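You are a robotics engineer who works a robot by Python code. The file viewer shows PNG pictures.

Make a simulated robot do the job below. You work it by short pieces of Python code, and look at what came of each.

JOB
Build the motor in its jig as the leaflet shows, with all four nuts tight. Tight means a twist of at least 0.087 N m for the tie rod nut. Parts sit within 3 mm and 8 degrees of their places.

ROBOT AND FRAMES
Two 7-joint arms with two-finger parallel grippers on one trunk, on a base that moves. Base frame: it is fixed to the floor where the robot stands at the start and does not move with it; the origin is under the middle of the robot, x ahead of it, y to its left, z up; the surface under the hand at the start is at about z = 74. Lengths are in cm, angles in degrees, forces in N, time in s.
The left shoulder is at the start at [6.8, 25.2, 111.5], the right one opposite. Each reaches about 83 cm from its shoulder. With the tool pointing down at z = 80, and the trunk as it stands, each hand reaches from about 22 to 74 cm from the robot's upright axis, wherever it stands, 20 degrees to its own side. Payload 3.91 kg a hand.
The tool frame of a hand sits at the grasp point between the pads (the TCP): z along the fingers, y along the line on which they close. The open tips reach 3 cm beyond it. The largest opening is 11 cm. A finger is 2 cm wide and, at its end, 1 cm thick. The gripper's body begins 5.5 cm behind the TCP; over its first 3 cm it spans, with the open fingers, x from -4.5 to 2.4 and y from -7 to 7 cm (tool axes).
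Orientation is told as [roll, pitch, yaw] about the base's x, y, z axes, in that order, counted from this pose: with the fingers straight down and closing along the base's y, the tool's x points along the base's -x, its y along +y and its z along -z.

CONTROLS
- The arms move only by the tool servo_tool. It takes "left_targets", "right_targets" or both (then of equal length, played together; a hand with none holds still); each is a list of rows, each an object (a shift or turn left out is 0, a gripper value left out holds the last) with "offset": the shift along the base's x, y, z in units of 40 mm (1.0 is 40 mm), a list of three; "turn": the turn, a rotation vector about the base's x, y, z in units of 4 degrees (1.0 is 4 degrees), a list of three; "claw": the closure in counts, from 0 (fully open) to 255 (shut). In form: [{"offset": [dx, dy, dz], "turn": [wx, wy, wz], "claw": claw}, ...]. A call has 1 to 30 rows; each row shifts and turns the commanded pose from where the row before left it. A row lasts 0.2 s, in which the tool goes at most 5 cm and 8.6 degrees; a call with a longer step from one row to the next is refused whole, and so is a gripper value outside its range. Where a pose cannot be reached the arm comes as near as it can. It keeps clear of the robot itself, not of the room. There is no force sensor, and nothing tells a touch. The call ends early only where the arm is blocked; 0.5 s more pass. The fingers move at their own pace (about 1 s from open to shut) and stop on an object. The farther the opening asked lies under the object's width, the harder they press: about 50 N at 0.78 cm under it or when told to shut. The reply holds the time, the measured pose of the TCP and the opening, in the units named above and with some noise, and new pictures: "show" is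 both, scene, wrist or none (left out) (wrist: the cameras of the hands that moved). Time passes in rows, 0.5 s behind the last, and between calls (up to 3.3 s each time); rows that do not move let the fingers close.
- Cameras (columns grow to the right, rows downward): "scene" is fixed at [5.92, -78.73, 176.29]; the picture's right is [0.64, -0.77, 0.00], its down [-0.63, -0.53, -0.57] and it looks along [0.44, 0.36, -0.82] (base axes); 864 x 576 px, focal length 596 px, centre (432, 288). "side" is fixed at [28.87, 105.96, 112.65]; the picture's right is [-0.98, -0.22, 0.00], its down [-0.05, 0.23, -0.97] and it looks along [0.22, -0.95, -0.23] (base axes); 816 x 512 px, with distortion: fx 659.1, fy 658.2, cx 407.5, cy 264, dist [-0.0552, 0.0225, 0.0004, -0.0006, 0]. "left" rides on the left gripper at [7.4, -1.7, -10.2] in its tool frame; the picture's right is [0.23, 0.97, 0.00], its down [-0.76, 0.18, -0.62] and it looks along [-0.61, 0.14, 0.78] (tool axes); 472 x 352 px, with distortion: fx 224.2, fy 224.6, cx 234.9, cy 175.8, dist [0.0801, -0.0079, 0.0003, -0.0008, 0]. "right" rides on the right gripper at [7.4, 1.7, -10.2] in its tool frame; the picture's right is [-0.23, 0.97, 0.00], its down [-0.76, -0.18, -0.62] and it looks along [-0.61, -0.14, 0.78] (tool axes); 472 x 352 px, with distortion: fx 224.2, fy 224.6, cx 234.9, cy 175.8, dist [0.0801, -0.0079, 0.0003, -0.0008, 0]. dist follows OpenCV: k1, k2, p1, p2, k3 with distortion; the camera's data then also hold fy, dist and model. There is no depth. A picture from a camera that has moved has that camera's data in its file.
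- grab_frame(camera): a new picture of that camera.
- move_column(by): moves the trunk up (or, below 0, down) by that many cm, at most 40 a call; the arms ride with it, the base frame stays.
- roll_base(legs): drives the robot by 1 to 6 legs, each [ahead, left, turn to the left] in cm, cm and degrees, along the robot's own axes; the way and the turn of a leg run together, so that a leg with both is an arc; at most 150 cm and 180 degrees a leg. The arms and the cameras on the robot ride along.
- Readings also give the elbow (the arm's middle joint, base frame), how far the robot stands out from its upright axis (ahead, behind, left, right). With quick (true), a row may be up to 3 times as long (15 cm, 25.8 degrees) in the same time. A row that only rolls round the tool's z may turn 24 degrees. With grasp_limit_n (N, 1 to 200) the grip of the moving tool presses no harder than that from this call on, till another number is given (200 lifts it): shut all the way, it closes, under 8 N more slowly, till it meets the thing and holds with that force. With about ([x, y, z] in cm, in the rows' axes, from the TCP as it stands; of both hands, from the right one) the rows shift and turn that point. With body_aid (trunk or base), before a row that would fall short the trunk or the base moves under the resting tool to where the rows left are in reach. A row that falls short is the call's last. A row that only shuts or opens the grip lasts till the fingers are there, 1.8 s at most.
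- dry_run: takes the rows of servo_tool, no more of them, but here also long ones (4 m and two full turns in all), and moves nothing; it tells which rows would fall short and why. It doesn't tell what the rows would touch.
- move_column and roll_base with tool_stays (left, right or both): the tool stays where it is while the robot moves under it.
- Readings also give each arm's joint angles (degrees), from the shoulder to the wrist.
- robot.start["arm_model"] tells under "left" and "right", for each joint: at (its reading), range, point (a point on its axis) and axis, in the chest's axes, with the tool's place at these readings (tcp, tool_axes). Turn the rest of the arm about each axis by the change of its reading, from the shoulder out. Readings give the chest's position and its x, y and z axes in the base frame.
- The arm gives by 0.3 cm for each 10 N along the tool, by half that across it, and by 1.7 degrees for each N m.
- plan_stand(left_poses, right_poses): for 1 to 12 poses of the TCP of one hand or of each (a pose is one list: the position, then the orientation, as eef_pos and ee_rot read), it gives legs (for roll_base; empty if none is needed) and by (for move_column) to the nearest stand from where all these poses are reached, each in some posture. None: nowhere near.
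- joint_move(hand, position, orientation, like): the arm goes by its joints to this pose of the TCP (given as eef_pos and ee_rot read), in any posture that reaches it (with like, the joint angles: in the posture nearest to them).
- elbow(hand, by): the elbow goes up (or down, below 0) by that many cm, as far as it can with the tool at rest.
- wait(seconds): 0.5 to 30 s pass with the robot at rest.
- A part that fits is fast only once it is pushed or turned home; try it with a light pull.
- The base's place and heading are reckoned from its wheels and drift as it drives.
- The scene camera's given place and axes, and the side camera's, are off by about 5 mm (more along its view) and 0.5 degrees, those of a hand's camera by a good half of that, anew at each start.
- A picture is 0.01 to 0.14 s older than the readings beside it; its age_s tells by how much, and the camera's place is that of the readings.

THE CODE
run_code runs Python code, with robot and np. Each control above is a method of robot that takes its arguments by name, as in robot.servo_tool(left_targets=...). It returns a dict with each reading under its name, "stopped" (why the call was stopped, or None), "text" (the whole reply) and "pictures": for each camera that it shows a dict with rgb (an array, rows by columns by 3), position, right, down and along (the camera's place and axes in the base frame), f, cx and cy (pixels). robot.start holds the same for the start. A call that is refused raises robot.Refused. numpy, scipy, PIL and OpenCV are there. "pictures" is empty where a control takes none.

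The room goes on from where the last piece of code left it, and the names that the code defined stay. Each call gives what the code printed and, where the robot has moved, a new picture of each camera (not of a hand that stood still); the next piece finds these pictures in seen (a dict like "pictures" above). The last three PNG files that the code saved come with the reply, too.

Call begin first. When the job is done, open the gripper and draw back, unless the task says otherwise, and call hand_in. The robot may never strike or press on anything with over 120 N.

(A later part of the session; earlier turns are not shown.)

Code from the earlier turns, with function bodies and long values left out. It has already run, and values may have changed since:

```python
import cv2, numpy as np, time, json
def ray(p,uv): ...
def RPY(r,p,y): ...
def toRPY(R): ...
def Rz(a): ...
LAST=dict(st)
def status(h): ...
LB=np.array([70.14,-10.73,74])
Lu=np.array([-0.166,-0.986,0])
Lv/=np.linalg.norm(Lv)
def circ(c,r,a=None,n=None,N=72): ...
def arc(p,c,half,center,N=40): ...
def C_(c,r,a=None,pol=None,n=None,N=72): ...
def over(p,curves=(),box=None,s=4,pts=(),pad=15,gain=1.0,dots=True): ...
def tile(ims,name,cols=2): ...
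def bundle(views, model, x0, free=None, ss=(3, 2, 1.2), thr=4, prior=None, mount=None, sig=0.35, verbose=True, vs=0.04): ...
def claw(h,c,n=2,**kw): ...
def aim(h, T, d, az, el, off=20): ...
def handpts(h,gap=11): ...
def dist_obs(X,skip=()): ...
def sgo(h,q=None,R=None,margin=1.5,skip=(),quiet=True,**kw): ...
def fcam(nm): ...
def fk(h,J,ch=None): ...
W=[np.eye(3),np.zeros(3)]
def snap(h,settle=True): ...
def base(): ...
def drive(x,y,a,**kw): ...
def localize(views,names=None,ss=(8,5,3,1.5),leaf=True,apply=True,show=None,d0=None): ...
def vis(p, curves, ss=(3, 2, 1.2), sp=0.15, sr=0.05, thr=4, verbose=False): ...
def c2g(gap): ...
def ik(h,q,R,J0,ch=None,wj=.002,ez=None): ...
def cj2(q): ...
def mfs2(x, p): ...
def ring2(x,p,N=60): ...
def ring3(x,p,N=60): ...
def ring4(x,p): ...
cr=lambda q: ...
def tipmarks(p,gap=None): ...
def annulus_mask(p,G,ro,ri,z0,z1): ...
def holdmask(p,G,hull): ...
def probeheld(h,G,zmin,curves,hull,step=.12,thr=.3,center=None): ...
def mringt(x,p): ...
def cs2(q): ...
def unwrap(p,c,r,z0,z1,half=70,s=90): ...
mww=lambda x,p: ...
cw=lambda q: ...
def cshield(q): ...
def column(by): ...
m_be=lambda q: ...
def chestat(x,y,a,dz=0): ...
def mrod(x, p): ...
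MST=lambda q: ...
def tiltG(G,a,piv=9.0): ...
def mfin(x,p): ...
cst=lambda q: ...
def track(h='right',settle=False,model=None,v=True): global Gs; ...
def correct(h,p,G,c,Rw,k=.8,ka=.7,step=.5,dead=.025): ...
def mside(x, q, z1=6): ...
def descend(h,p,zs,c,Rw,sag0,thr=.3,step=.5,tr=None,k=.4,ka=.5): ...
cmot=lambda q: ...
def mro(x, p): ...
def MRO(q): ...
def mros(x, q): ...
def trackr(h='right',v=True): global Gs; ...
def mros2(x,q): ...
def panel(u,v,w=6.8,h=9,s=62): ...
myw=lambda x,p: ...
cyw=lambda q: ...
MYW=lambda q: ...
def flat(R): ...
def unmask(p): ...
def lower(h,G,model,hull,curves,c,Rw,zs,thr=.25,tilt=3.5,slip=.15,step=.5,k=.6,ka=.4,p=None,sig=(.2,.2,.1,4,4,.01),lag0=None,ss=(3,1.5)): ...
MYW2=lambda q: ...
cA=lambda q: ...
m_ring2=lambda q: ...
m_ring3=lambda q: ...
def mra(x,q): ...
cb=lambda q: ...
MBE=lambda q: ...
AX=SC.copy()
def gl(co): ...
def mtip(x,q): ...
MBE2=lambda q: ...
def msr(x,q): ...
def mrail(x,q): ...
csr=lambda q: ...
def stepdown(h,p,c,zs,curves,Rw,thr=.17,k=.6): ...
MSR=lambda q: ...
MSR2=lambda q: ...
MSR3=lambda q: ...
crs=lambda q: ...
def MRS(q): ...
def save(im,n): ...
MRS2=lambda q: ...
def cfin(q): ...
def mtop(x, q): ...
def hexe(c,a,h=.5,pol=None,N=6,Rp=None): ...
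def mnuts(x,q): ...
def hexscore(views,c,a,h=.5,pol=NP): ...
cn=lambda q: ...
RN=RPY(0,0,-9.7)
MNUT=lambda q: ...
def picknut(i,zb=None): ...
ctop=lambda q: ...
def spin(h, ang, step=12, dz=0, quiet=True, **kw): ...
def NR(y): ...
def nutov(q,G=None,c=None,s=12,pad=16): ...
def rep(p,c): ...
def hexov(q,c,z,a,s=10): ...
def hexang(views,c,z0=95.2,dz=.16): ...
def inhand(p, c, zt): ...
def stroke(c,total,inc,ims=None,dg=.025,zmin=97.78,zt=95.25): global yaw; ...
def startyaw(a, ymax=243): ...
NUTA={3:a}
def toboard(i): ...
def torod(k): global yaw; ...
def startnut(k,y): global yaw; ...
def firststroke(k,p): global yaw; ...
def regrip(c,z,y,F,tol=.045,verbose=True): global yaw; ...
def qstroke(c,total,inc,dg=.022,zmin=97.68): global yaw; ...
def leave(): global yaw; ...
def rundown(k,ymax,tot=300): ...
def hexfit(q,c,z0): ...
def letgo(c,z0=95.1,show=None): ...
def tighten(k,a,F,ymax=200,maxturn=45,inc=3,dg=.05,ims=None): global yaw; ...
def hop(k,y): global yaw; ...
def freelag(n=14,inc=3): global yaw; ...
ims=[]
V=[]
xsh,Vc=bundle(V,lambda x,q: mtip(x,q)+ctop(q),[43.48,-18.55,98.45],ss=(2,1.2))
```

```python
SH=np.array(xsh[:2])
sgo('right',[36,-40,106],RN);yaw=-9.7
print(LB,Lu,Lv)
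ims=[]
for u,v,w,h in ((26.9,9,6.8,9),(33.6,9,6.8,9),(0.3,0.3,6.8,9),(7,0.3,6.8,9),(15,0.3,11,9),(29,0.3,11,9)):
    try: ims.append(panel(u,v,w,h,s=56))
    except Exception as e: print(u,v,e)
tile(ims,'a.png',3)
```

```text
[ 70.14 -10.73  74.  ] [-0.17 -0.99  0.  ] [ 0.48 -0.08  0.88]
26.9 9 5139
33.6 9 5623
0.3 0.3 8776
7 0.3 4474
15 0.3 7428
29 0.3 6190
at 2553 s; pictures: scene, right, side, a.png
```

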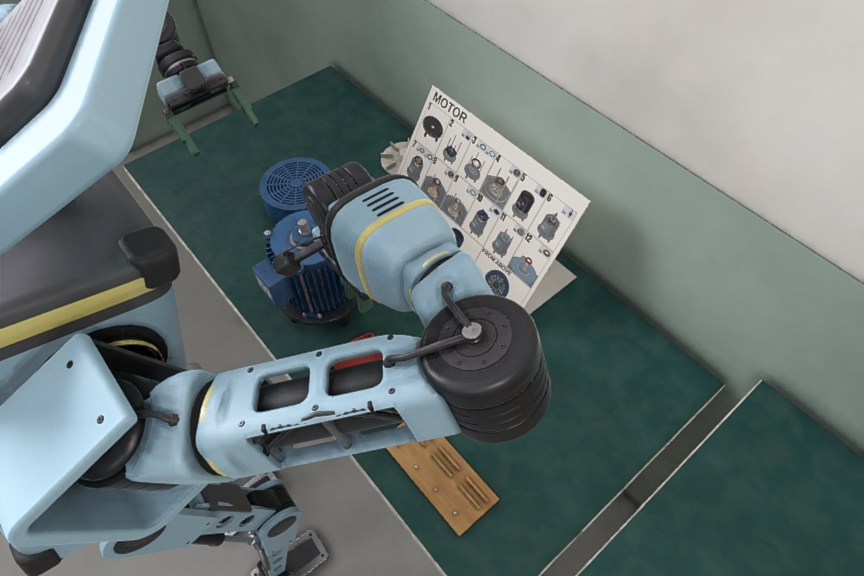

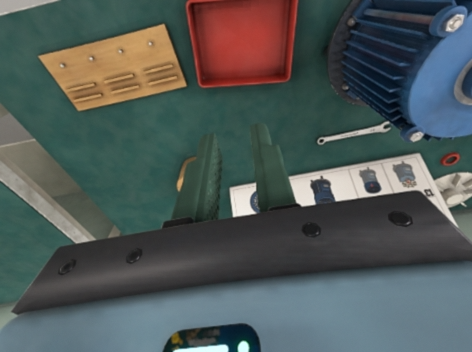

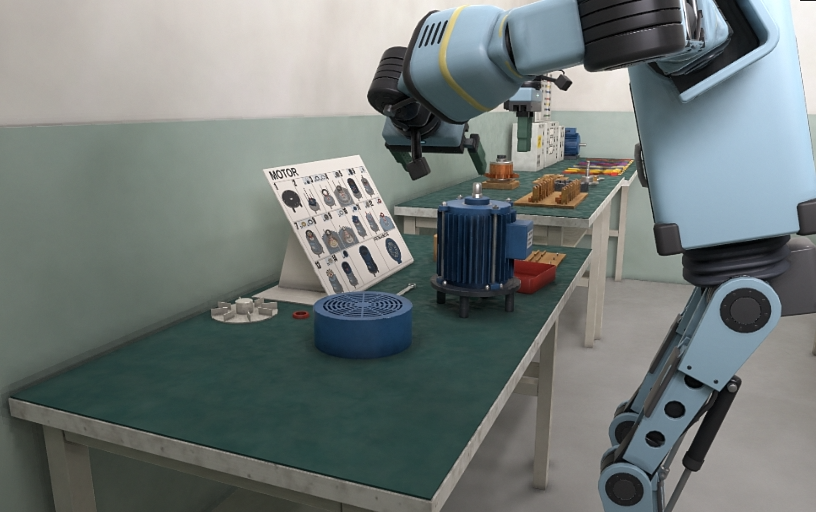

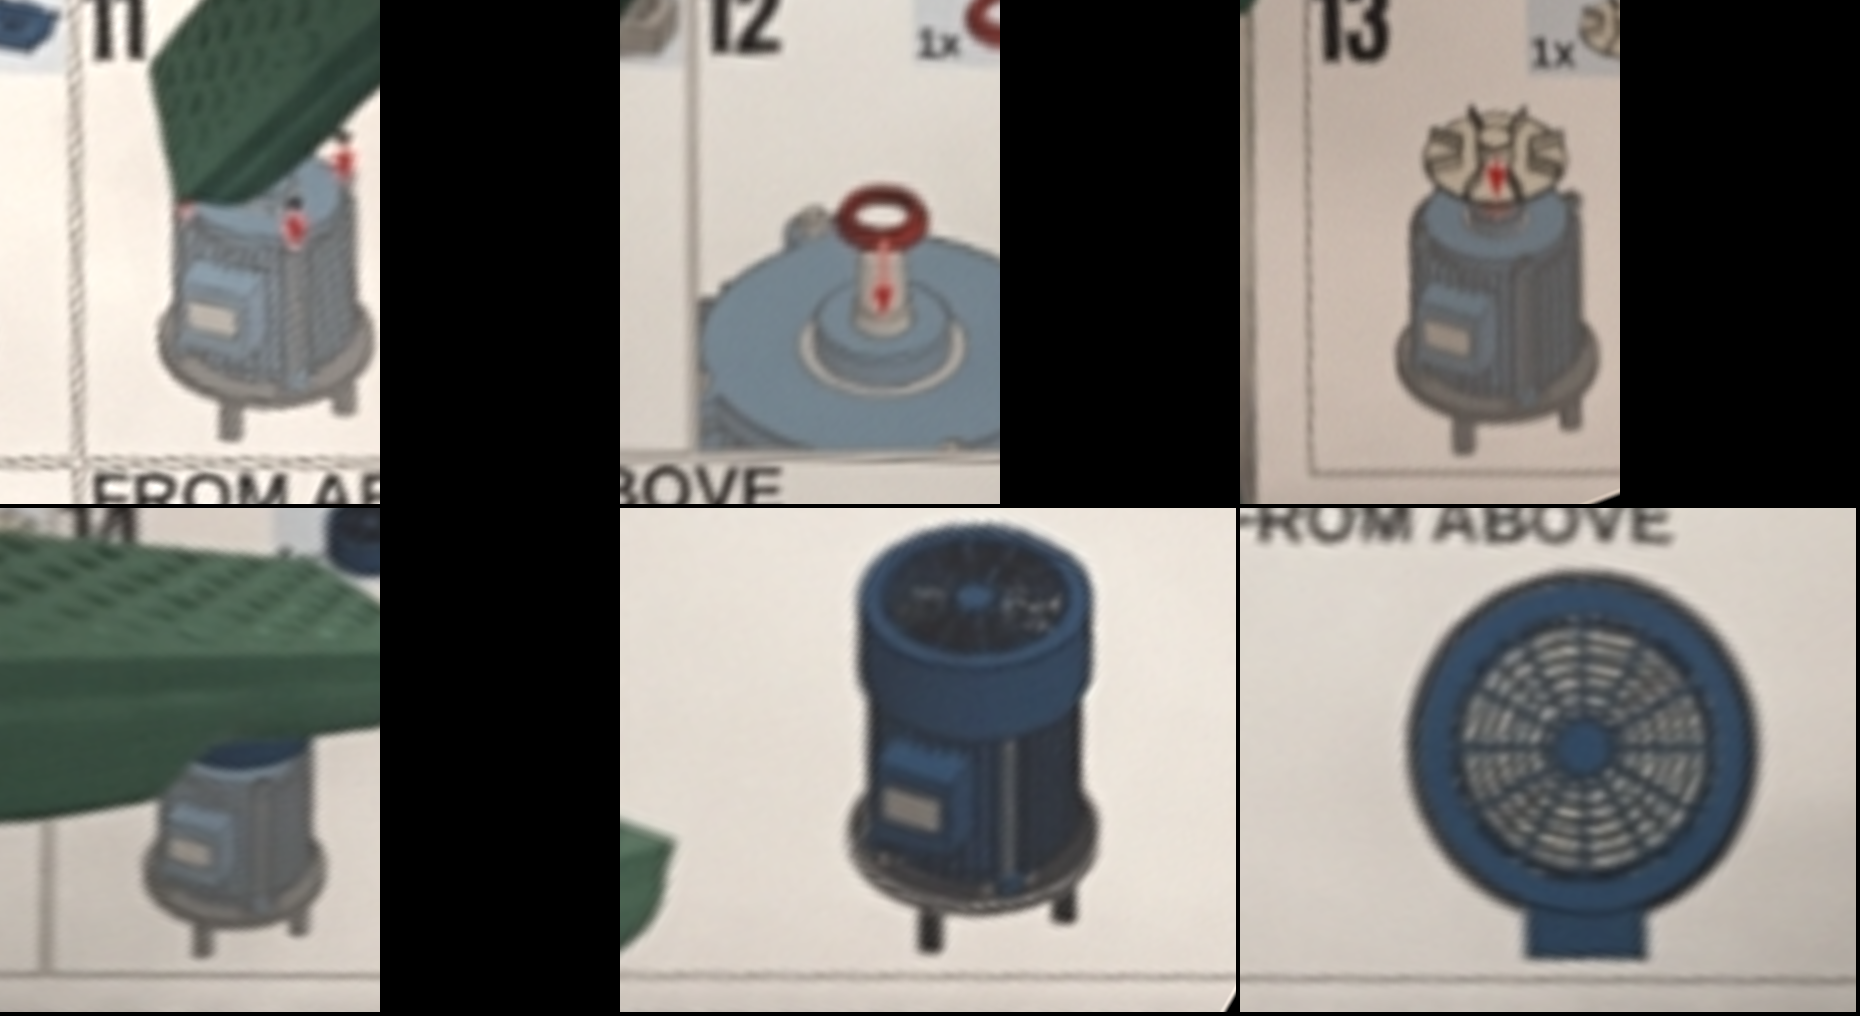

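```python
JL=[60,30,-70,70,80,-60,-60]
print(np.round(fk('left',LAST['left_joint angles'])[2],1))
def reach(h,q,R,st,J0s=None):
    best=None
    for J0 in (J0s or [[70,40,-70,60,80,-70,-60],[90,10,-90,60,85,-90,-80],[50,20,-40,40,50,-50,-40]]):
        J,e,el=ik(h,np.array(q,float),R,J0,chestat(*st))
        if best is None or e<best[1]-.01: best=(J,e,el)
    return best
for st in [(5.6,-19.4,-10,0),(5.6,-19.4,-10,-14),(11,-20,-10,-14),(12,-20,-10,-20),(13,-15,-10,-14),(12,-20,-20,-14),(12,-20,-10,-8)]:
    o=[]
    for q in ([74,-4.9,77.2],[74,-4.9,86],[84.3,-4,77.5],[84.3,-4,86],[*AX,103]):
        J,e,el=reach('left',q,RPY(0,0,-10),st);o.append('%.1f/J4 %d'%(e,J[3]))
    print(st,o)
def pose(q,R): return [*(W[0].T@(np.array(q,float)-W[1])).tolist(),*toRPY(W[0].T@R).tolist()]
for ps in ([[74,-4.9,77.2],[74,-4.9,86]],[[84.3,-4,77.5],[84.3,-4,86]]):
    r=robot.plan_stand(left_poses=[pose(q,RPY(0,0,-10)) for q in ps]);print(r['text'])
```

```text
[[ 11.3  -2.4 123.2]
 [ 12.5   4.5 123.2]
 [ 14.8  14.2 122.8]
 [ 23.1  36.1 121.3]
 [ 32.6  32.9 119.2]
 [ 49.2  20.8 115.4]
 [ 48.4  16.4 112.3]]
(5.6, -19.4, -10, 0) ['2.4/J4 10', '0.3/J4 10', '9.3/J4 10', '7.1/J4 10', '0.0/J4 117']
(5.6, -19.4, -10, -14) ['0.0/J4 29', '0.0/J4 39', '6.2/J4 10', '5.4/J4 10', '0.0/J4 112']
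(11, -20, -10, -14) ['0.0/J4 61', '0.0/J4 66', '2.5/J4 10', '1.7/J4 10', '0.0/J4 122']
(12, -20, -10, -20) ['0.0/J4 69', '0.0/J4 70', '1.2/J4 10', '1.0/J4 10', '0.0/J4 118']
(13, -15, -10, -14) ['0.0/J4 65', '0.0/J4 70', '1.7/J4 10', '0.9/J4 10', '0.0/J4 117']
(12, -20, -20, -14) ['0.0/J4 79', '0.0/J4 83', '0.0/J4 35', '0.0/J4 43', '0.0/J4 131']
(12, -20, -10, -8) ['0.0/J4 58', '0.0/J4 67', '2.8/J4 10', '1.5/J4 10', '0.0/J4 127']
legs: [[7.5, 0.0, 0.0]]
by: -20.0
legs: [[15.0, 0.0, 0.0], [0.0, 0.0, -15.0]]
by: -10.0
at 2553 s; pictures: scene, side
```

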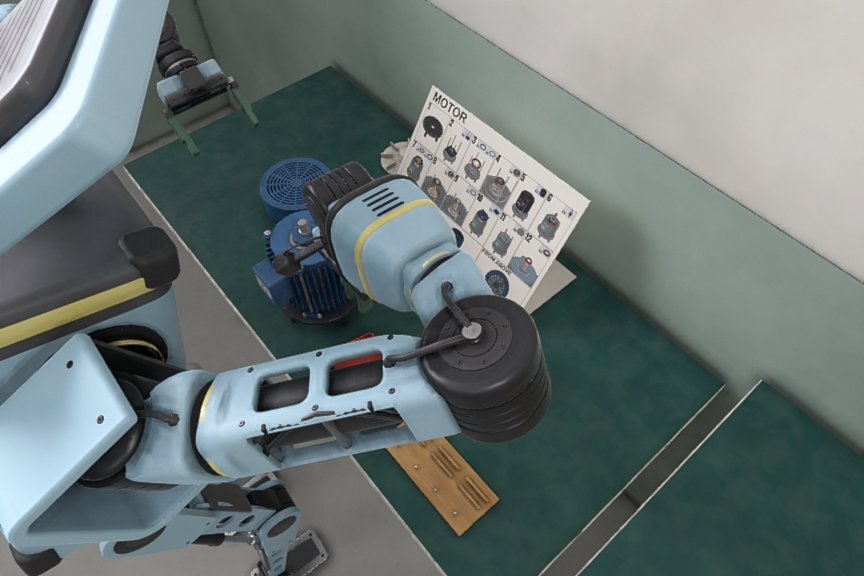

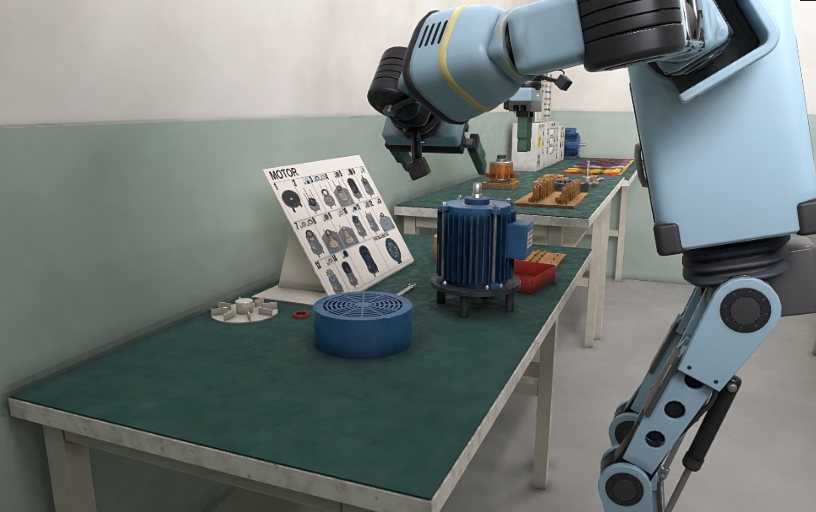

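```python
ps=fcam('side');b=base();Rb=Rz(b[2])
def onlat(p,uv,lat):
    v=Rb.T@ray(p,uv)[0];o=Rb.T@(np.array(p['position'])-[b[0],b[1],0]);return o+v*(lat-o[1])/v[1]
for nm,uv,lats in (('bumper',(657,250),(10,15)),('chest knob',(635,165),(0,10)),('knee front',(600,485),(8,14)),('thigh front',(690,290),(5,12)),('thigh mid',(648,385),(5,12)),('waist',(686,265),(0,6))):
    print(nm,[np.round(onlat(ps,uv,l),1).tolist() for l in lats])
print('edge ahead of origin',((np.array([31.7,0,0])-[b[0],b[1],0])@Rb)[0])
```

```text
bumper [[4.0, 10.0, 88.7], [3.9, 15.0, 89.7]]
chest knob [[9.3, 0.0, 102.2], [8.7, 10.0, 103.0]]
knee front [[10.3, 8.0, 40.7], [9.9, 14.0, 44.4]]
thigh front [[-2.1, 5.0, 80.9], [-1.9, 12.0, 82.7]]
thigh mid [[3.4, 5.0, 61.8], [3.3, 12.0, 64.7]]
waist [[-1.1, 0.0, 84.3], [-1.0, 6.0, 85.6]]
edge ahead of origin 22.44723882894026
at 2553 s; pictures: none, as the robot has not moved
```

```python
for st in [(11,-20,-20,-8),(11,-20,-20,-14),(11.5,-18,-22,-14),(11.5,-18,-22,-10),(12,-16,-22,-12)]:
    o=[]
    for q in ([74,-4.9,77.2],[84.3,-4,78.5],[84.3,-4,90],[*AX,103],[*AX,98]):
        J,e,el=reach('left',q,RPY(0,0,-10),st);o.append('%.1f/J4 %d J2 %d'%(e,J[3],J[1]))
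    print(st,o)
sgo('right',[44,-46,104],RN)
sgo('left',[50,8,106],RPY(0,-20,-60));sgo('left',[52,6,106],RN);status('left')
r=drive(11.5,-18,-22)
column(-6)
ps=fcam('side');save(cv2.resize(ps['rgb'],None,fx=1.5,fy=1.5),'a.png')
```

```text
(11, -20, -20, -8) ['0.0/J4 70 J2 42', '0.5/J4 10 J2 18', '0.0/J4 35 J2 30', '0.0/J4 133 J2 38', '0.0/J4 135 J2 37']
(11, -20, -20, -14) ['0.0/J4 76 J2 45', '0.0/J4 27 J2 26', '0.0/J4 37 J2 31', '0.0/J4 130 J2 38', '0.0/J4 133 J2 38']
(11.5, -18, -22, -14) ['0.0/J4 79 J2 47', '0.0/J4 37 J2 31', '0.0/J4 44 J2 34', '0.0/J4 129 J2 36', '0.0/J4 132 J2 36']
(11.5, -18, -22, -10) ['0.0/J4 75 J2 45', '0.0/J4 29 J2 27', '0.0/J4 43 J2 34', '0.0/J4 132 J2 36', '0.0/J4 134 J2 35']
(12, -16, -22, -12) ['0.0/J4 78 J2 44', '0.0/J4 35 J2 28', '0.0/J4 45 J2 33', '0.0/J4 128 J2 32', '0.0/J4 131 J2 31']
left pos [ 51.79   6.09 106.13] rpy [-0.1  0.  -9.7] gap 10.99 err [-0.21  0.09  0.13] [-0.1   0.02  0.11] J [90.9, 65.7, -69.2, 115.5, 88.5, -99.7, 49.1] t 2558.3
drive None t 2560.4 [ 11.76 -18.65 -21.79] [12.4, -18.87, 123.26]
column None [15.21, -19.79, 116.96] [103.7, 66.7, -60.3, 119.4, 96.2, -109.4, 52.9] [137.0, 45.8, -104.3, 118.4, 104.8, -84.7, 69.8]
at 2562 s; pictures: scene, right, left, side, a.png
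```

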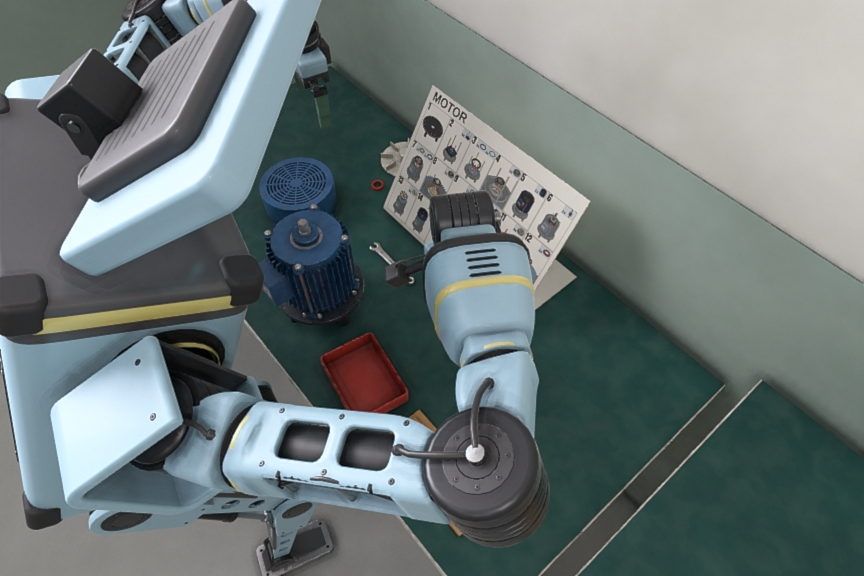

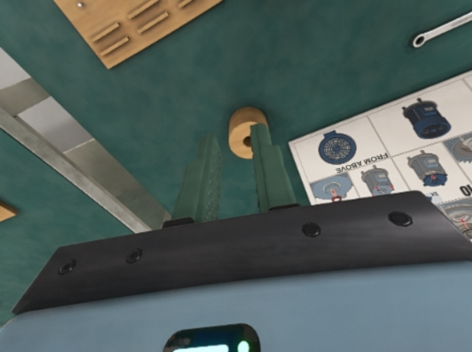

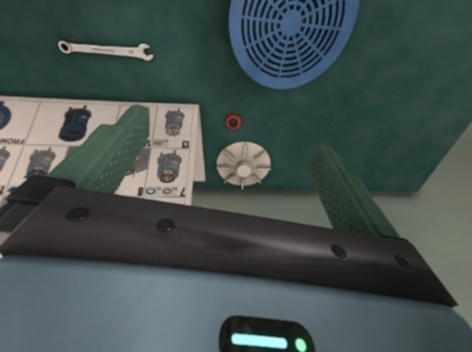

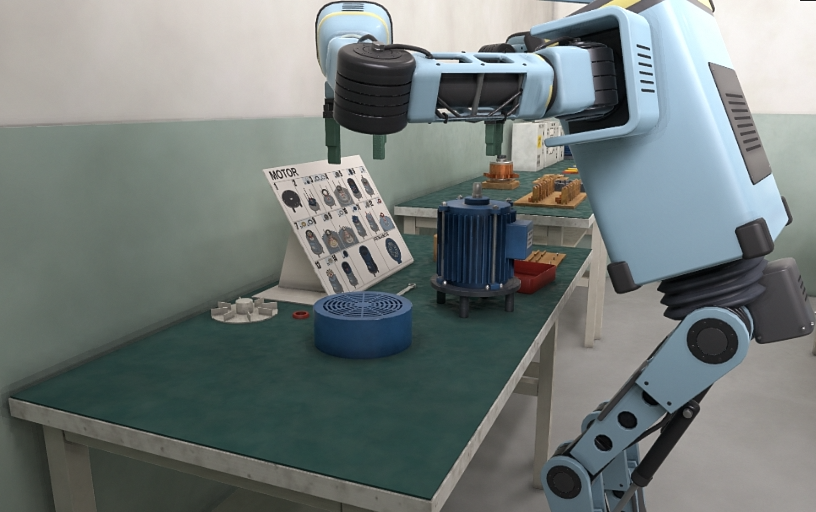

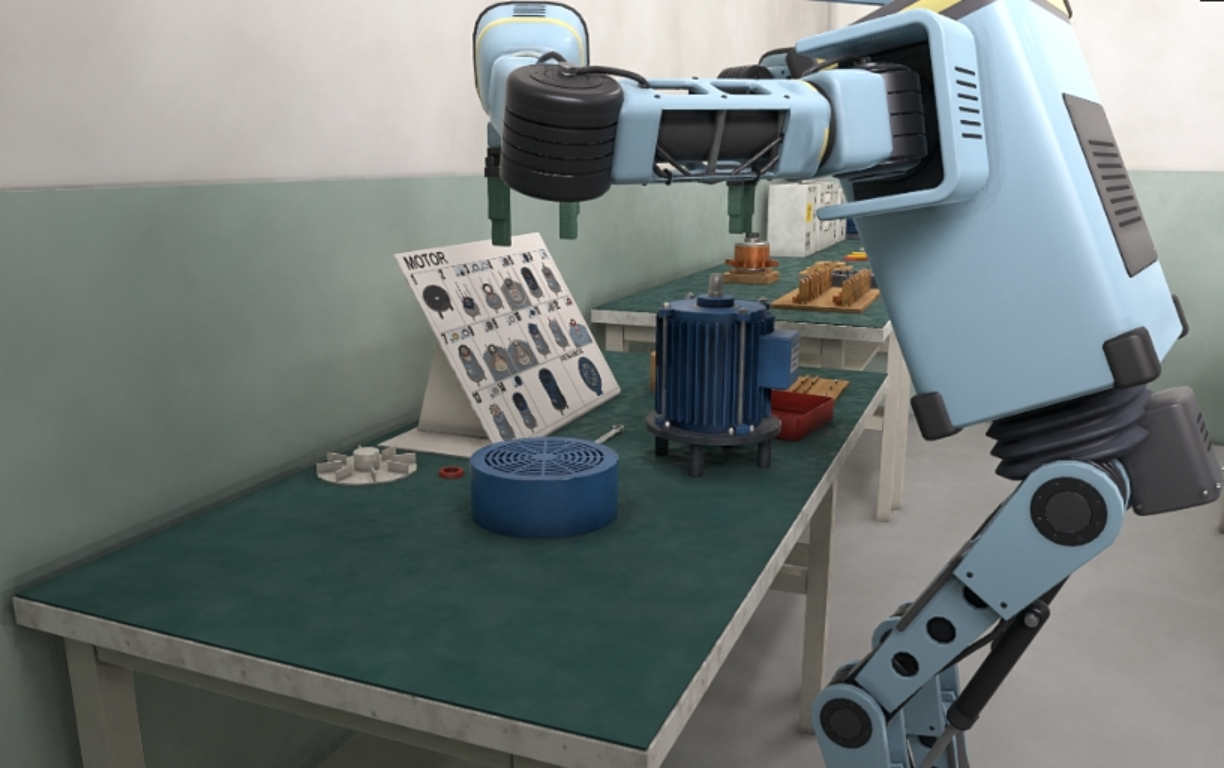

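```python
b=base()
for q in ([74,-4.9,77.2],[84.3,-4,78.5],[84.3,-4,90],[*AX,103],[*AX,98],[*AX,108]):
    J,e,el=reach('left',q,RPY(0,0,-10),(*b,0));print(q,round(e,2),np.round(J),np.round(el))
LAND={'motor':lambda q: ctop(q)+mtip(xsh,q)[2:]}
V=[]
for az,el,d in ((-60,50,27),(-20,50,24),(-100,45,27)):
    q,R=aim('left',[*AX,95],d,az,el);print(np.round(q,1))
    try: sgo('left',q,R);V.append(snap('left'))
    except RuntimeError as e: print(az,e)
C,V2=localize(V,show='a.png',apply=False)
```

```text
[74, -4.9, 77.2] 0.0 [ 72.  47. -59.  82.  63. -84.  40.] [ 52.  17. 101.]
[84.3, -4, 78.5] 0.0 [ 87.  34. -66.  45.  69. -80.  20.] [ 57.   8. 104.]
[84.3, -4, 90] 0.0 [ 95.  40. -63.  58.  70. -93.  25.] [ 58.  11. 108.]
[np.float64(43.475), np.float64(-18.555), 103] 0.0 [114.  35. -76. 139. 100. -99. 117.] [ 59.   7. 117.]
[np.float64(43.475), np.float64(-18.555), 98] 0.0 [  96.   33.  -71.  140.   87. -107.  116.] [ 58.   7. 108.]
[np.float64(43.475), np.float64(-18.555), 108] 0.0 [128.  36. -80. 136. 111. -94. 114.] [ 58.   8. 124.]
[ 39.9 -12.9 108.4]
left hand would fall short: row 2, 3 (row 2: joint 4 at its end (1 is at the shoulder); short by 3.5 cm and 6.0 degrees; the last pose is in reach with the trunk moved by -20.0 cm; with body_aid the robot looks for a place from which the rows are in reach)
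-60 not in reach
[ 38.9 -16.9 106.1]
left hand would fall short: row 2, 3 (row 2: joint 4 at its end (1 is at the shoulder); short by 4.3 cm and 3.0 degrees; no clear posture reaches the last pose from here; it does with the base -7.1 cm ahead and 7.1 to the left; with body_aid the robot looks for a place from which the rows are in reach)
-20 not in reach
[ 44.6 -10.8 107.7]
left hand would fall short: row 4, 5 (row 4: joint 4 at its end (1 is at the shoulder); short by 1.8 cm and 7.0 degrees; the last pose is in reach with the trunk moved by -10.0 cm; with body_aid the robot looks for a place from which the rows are in reach)
-100 not in reach
numpy/_core/fromnumeric.py:3860: RuntimeWarning: Mean of empty slice.
  return _methods._mean(a, axis=axis, dtype=dtype,
numpy/_core/_methods.py:144: RuntimeWarning: invalid value encountered in scalar divide
  ret = ret.dtype.type(ret / rcount)
Traceback (most recent call last):
  File "code204", line 10, in <module>
    C,V2=localize(V,show='a.png',apply=False)
         ~~~~~~~~^^^^^^^^^^^^^^^^^^^^^^^^^^^^
  File "code33", line 7, in localize
    names=names or list(LAND);n=len(views);c0=np.mean([p['T'] for p in views],0)*[1,1,0]
                                              ~~~~~~~~~~~~~~~~~~~~~~~~~~~~~~~~~~^~~~~~~~
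TypeError: can't multiply sequence by non-int of type 'numpy.float64'
at 2562 s; pictures: scene, side
```

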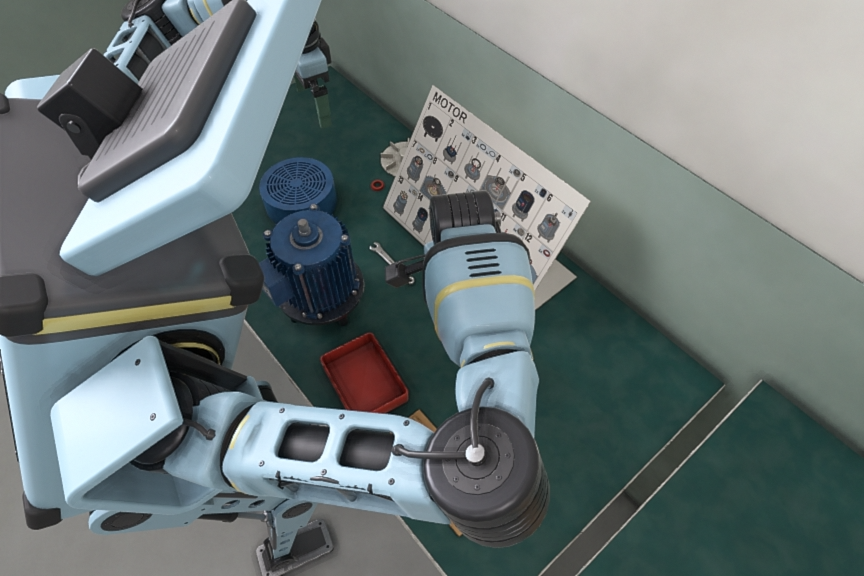

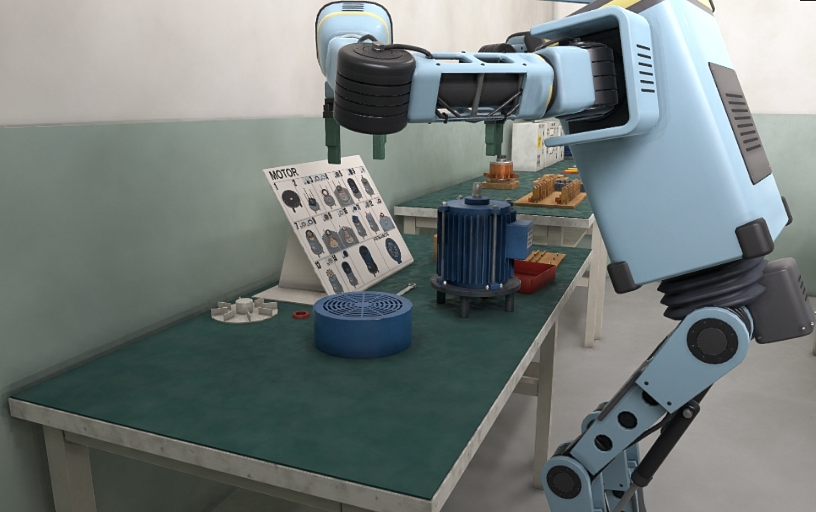

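```python
V=[snap('left')]
for q,y in (([54,-10,107],-10),([52,-14,106],-40)):
    sgo('left',q,NR(y));V.append(snap('left'))
C,V2=localize(V,show='a.png',apply=True)
SE=np.array([74,-4.9,74.8])
for y in (-10,-40,-55,-70,-85,-100,-115):
    o=[]
    for c_,z in ((SE,77.1),([84.3,-4],78.6)):
        P=np.array([*c_[:2],z])+handpts('left',4.2)@NR(y).T;d=dist_obs(P,('table',));o.append({k:round(float(v),1) for k,v in d.items() if v<4})
    print(y,o)
```

```text
drift [0.044, -0.177, -0.171] n 435 mad 0.189 view [[-0.05, -0.02, -0.0, -0.03, 0.03, -0.01], [0.05, 0.03, 0.0, -0.03, -0.0, 0.0], [0.0, -0.01, -0.04, 0.02, 0.02, 0.0]]
-10 [{'fan': 2.7, 'leaflet': 0.0}, {'fan': -1.9, 'leaflet': 2.0}]
-40 [{'fan': 1.2, 'leaflet': 2.0}, {'fan': -1.9, 'leaflet': 1.7, 'wall': 3.5}]
-55 [{'fan': 0.8, 'leaflet': 1.9}, {'fan': -1.9, 'leaflet': 2.4, 'wall': 2.5}]
-70 [{'fan': 0.7, 'leaflet': 1.8}, {'fan': -1.9, 'leaflet': 3.4, 'wall': 1.9}]
-85 [{'cover': 3.2, 'fan': 0.9, 'leaflet': 2.5}, {'fan': -1.9, 'wall': 1.8}]
-100 [{'cover': 2.7, 'fan': 0.7, 'leaflet': 1.9}, {'fan': -1.9, 'leaflet': 4.0, 'wall': 2.1}]
-115 [{'cover': 2.8, 'fan': 0.8, 'leaflet': 1.8}, {'fan': -1.9, 'wall': 1.8}]
at 2566 s; pictures: scene, left, side, a.png
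```

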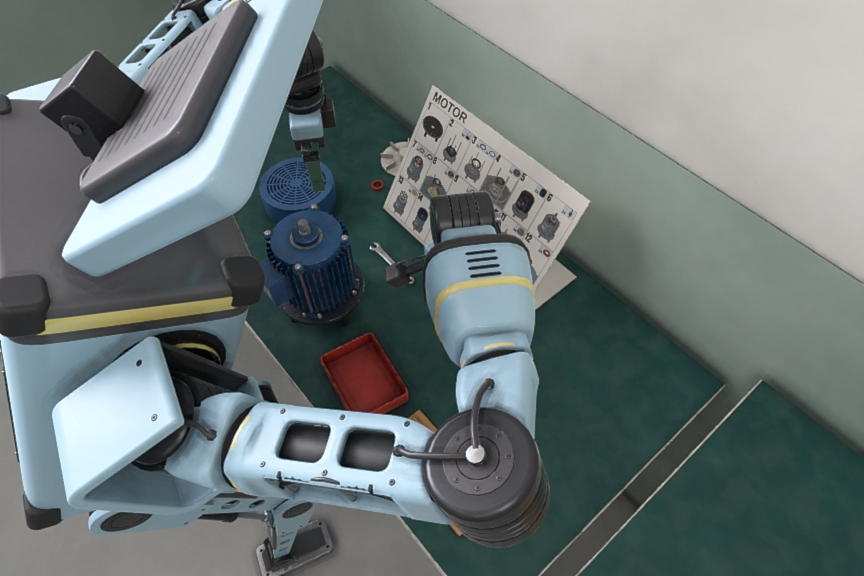

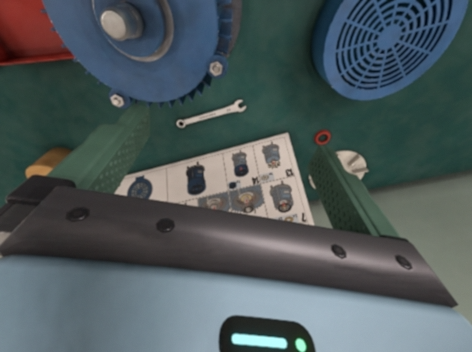

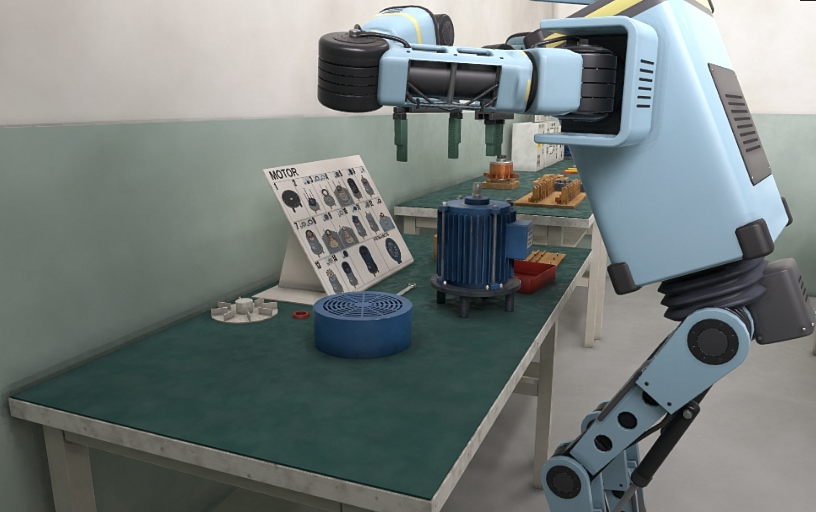

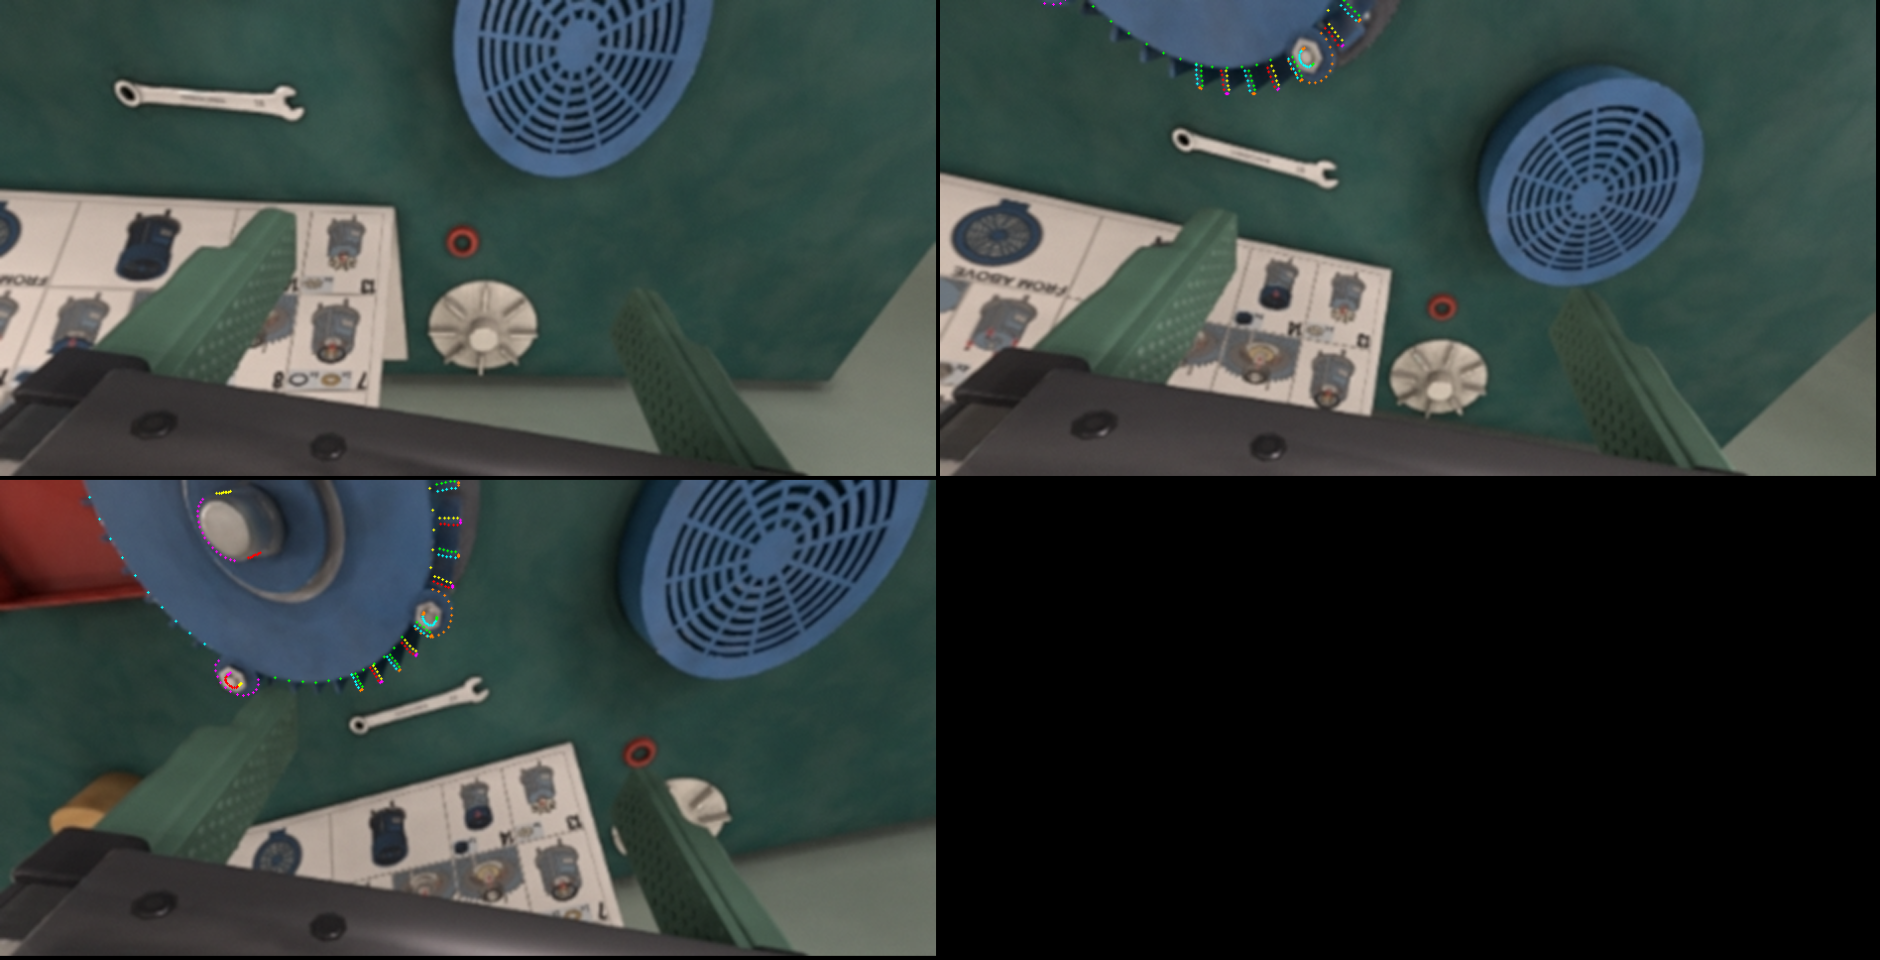

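```python
sgo('left',[62,2,100],NR(-40));claw('left',c2g(6))
VS=[]
for T,d,az,el in (([76,-4.6,74.5],21,-60,62),([75,-4.8,74.5],20,-100,55),([76,-4.8,74.5],24,-20,45),([80,-4.4,75],24,-70,35),([84,-4,75.5],22,-55,60),([84,-4,75.5],24,-25,50)):
    q,R=aim('left',T,d,az,el)
    try:
        sgo('left',q+[0,0,3],R,margin=1.5);sgo('left',q,R,margin=1.2);VS.append(snap('left'))
    except RuntimeError as e: print(az,el,np.round(q,1),e)
tile([over(p,[circ([74,-4.9,74.8],1.45)],s=8,pad=10) for p in VS],'a.png',3)
tile([over(p,[circ([84.3,-4,74.3],6)],s=4,pad=22) for p in VS],'b.png',3)
```

```text
at 2587 s; pictures: scene, left, side, a.png, b.png
```

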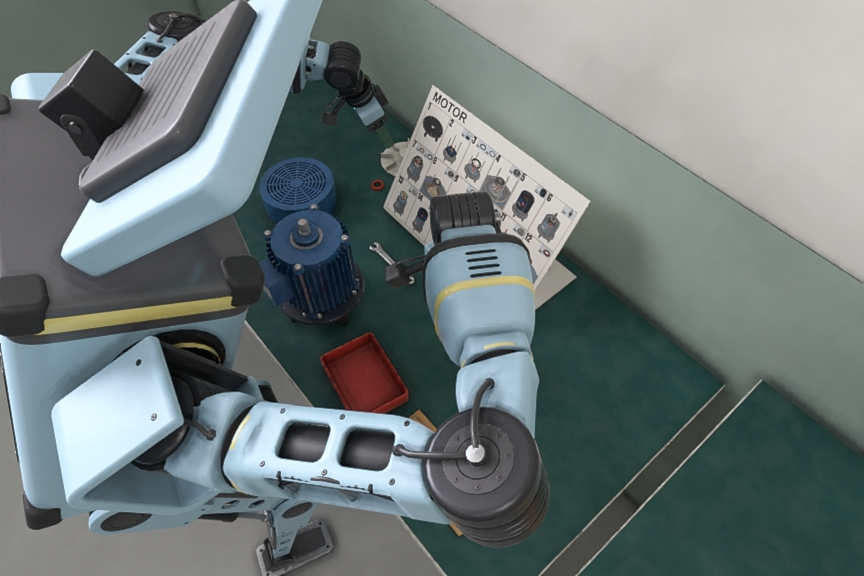

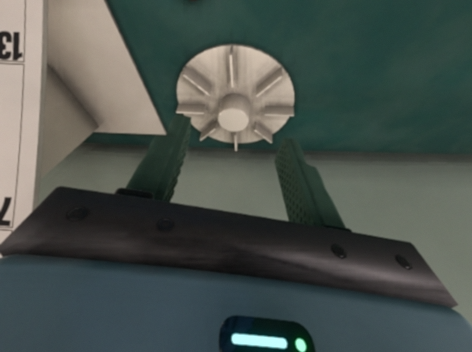

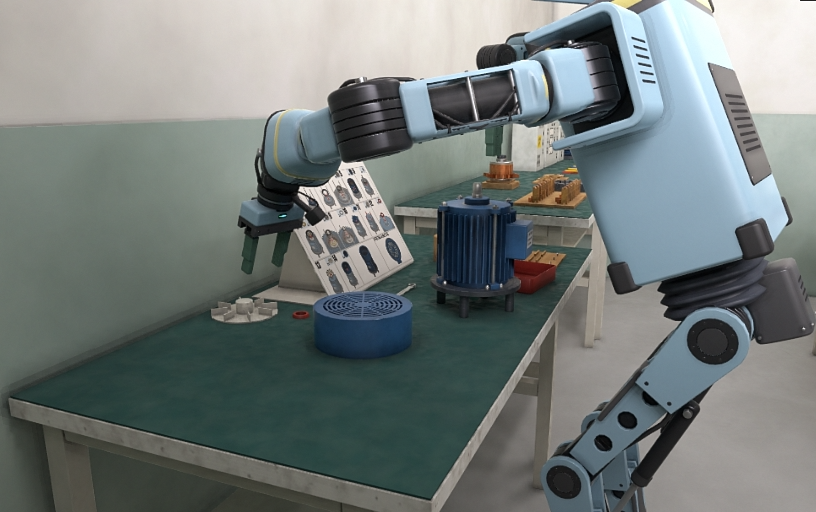

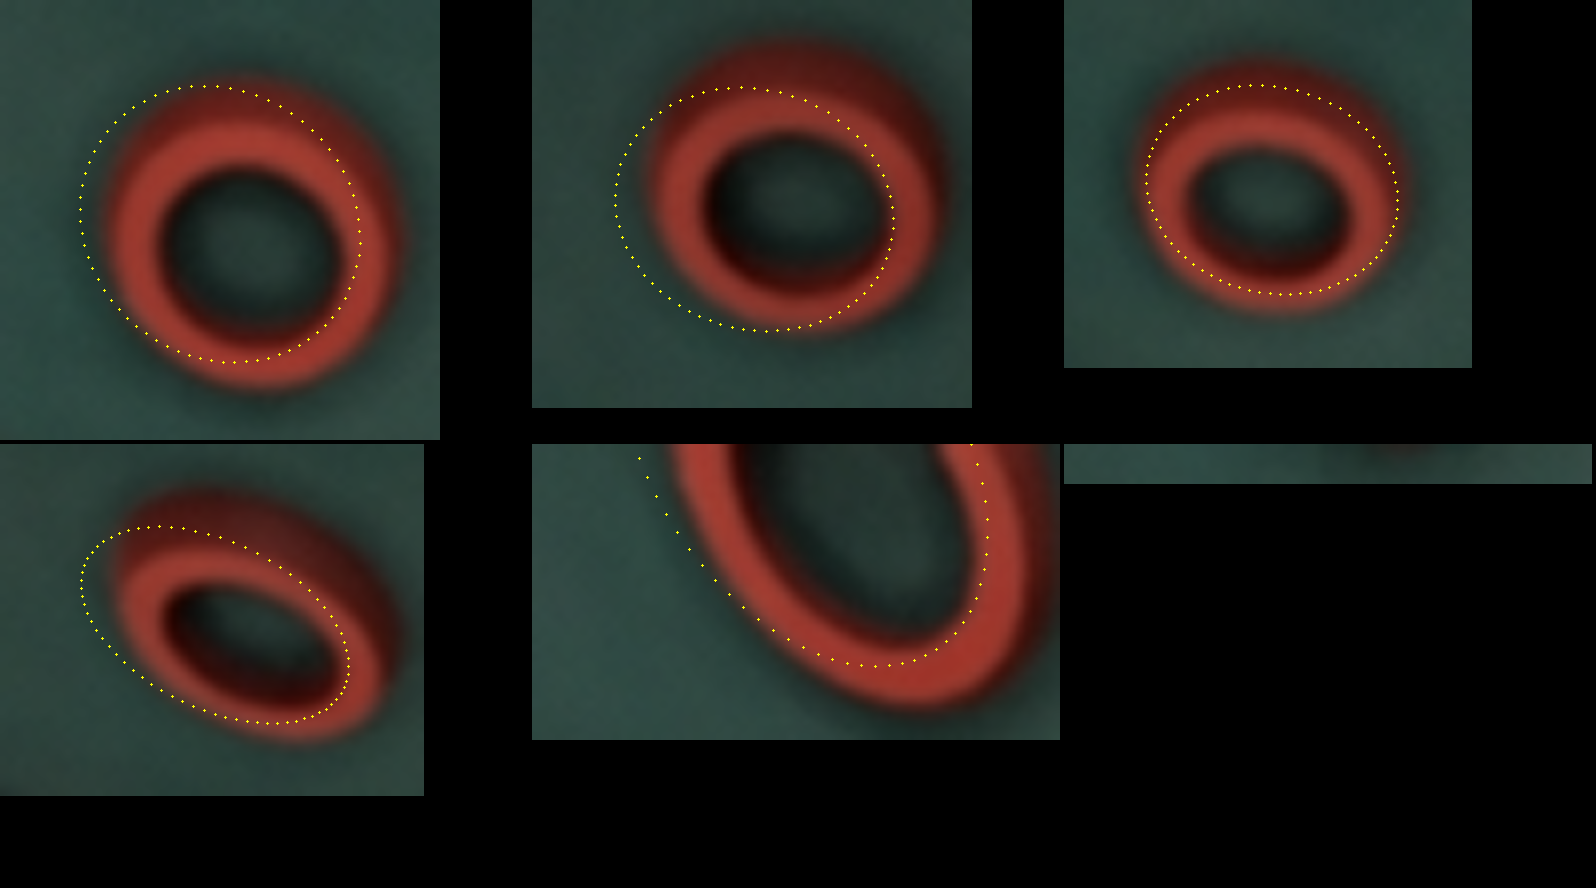

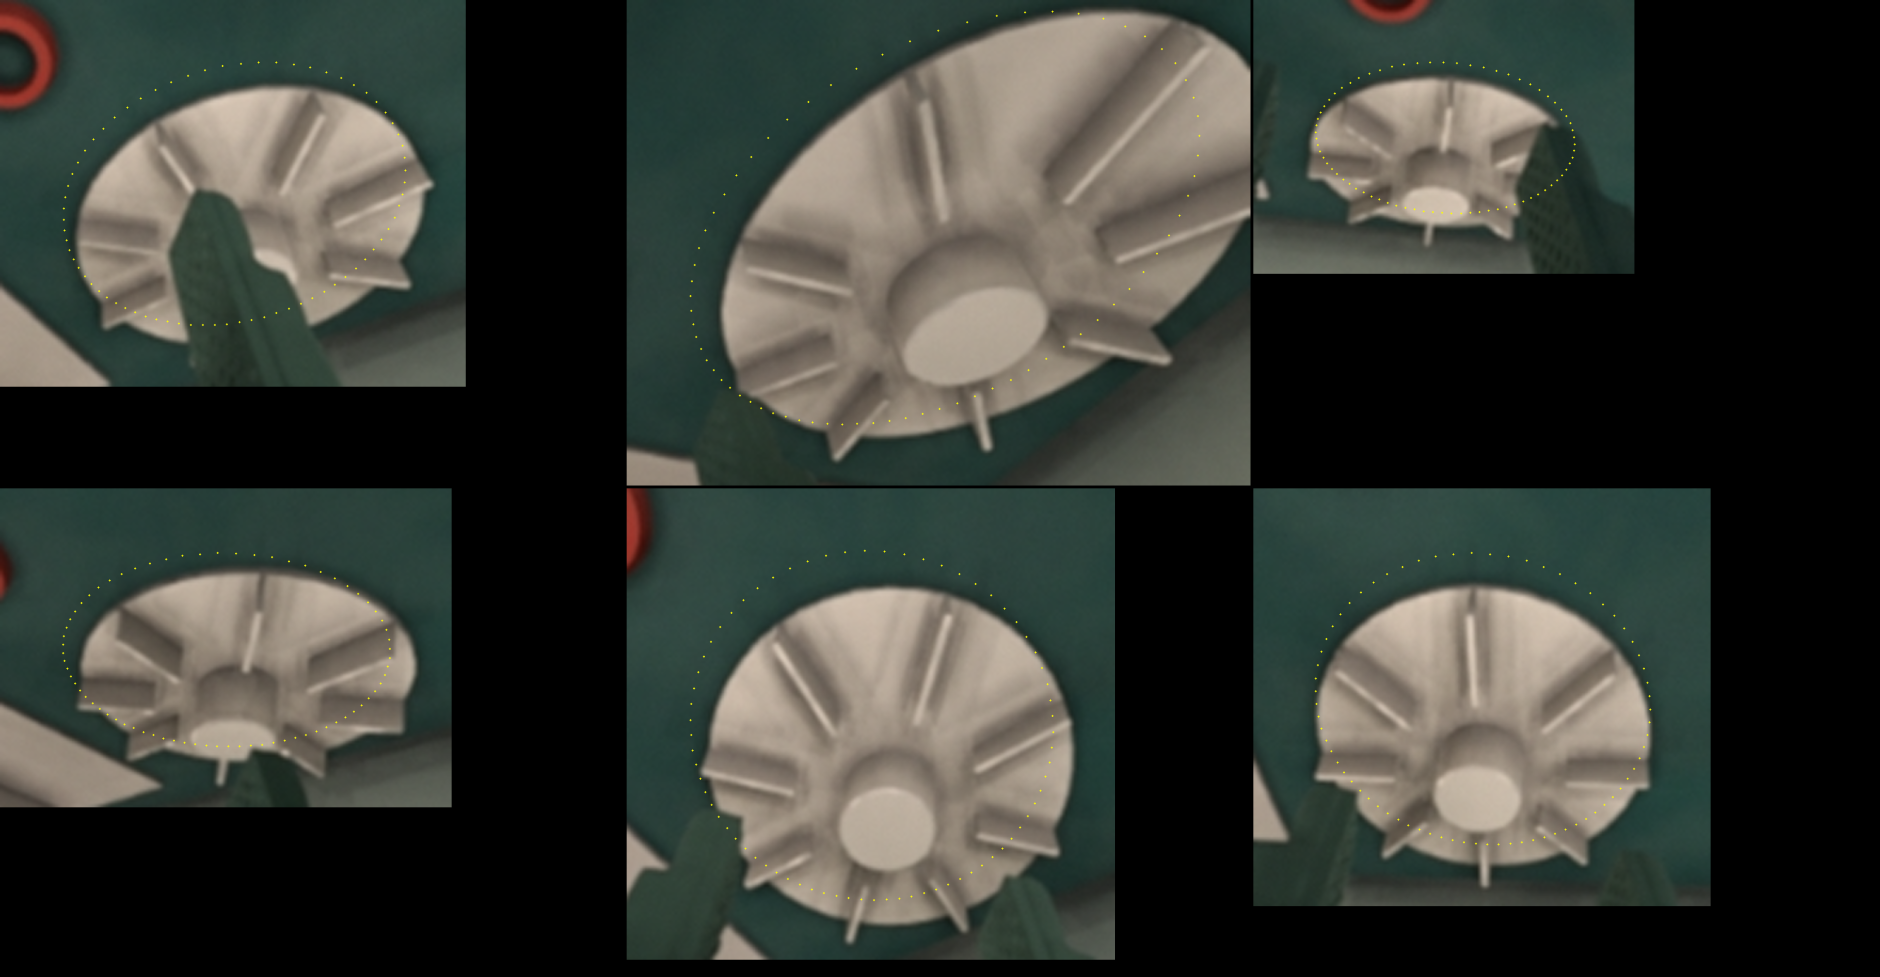

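```python
RP=[-1,.5,.4]
def mseal(x,q):
    # x,y,ztop,ro top,ri,ro foot,zfoot
    c=np.array([x[0],x[1],x[2]]);b=np.array([x[0],x[1],x[6]])
    return [C_(c,x[3],arc(q,c,70,180,16),pol=RP),C_(c,x[3],arc(q,c,50,0,10),pol=[-1,-.3,-.3]),C_(c,x[4],None,pol=[1,.2,.2],N=32),C_(b,x[5],arc(q,b,70,0,16),pol=RP)]
xse,Vc=bundle(VS[:4],mseal,[74.35,-4.95,74.6,1.45,1.0,1.55,74.05],ss=(4,2.5,1.5,1.2),prior=lambda z:[(z[6]-74.05)/.04])
tile([over(p,mseal(xse,p),s=10,pad=6) for p in Vc],'a.png',4)
WP=[-.6,-.5,-.5]
def mfan(x,q):
    # x,y,zdisc,R,zhub,rhub,ang,zblade,r0,r1
    c=np.array([x[0],x[1],x[2]]);h=np.array([x[0],x[1],x[4]])
    a=np.concatenate([x[6]+45*k+np.linspace(12,33,6) for k in range(8)])
    o=[C_(c,x[3],a,pol=WP),C_(h,x[5],None,pol=WP,N=36)]
    return o
def blades(x):
    return np.vstack([np.array([x[0],x[1],x[7]])+np.linspace(x[8],x[9],8)[:,None]*[np.cos(np.radians(x[6]+45*k)),np.sin(np.radians(x[6]+45*k)),0] for k in range(8)])
xf0=[85.1,-4.15,74.25,5.9,77.1,1.5,-24,75.9,2.8,5.8]
xfn,Vf=bundle([VS[i] for i in (0,1,3,4,5)],mfan,xf0,free=range(6),ss=(5,3,1.5))
tile([over(p,mfan(xfn,p)+[blades(xfn)],s=5,pad=12) for p in Vf],'b.png',3)
ims=[panel(35.6,11.3,4,5,s=120),panel(38.0,15.8,4,4,s=120)];tile(ims,'c.png',2)
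```

```text
fit [74.433, -5.005, 74.657, 1.432, 0.993, 1.597, 74.057] 
 sd [0.023, 0.03, 0.033, 0.005, 0.004, 0.012, 0.032] n [74, 73, 74, 74] mad px 0.114 view corr [0.014, 0.028, 0.02, 0.006, 0.003, 0.001]
fit [85.515, -4.222, 74.347, 6.246, 76.601, 1.599, -24.0, 75.9, 2.8, 5.8] 
 sd [0.048, 0.038, 0.063, 0.022, 0.056, 0.007] n [36, 71, 61, 74, 77] mad px 0.147 view corr [0.036, 0.012, 0.036, 0.005, 0.008, 0.003]
35.6 11.3 1946
38.0 15.8 1849
at 2587 s; pictures: a.png, b.png, c.png
```

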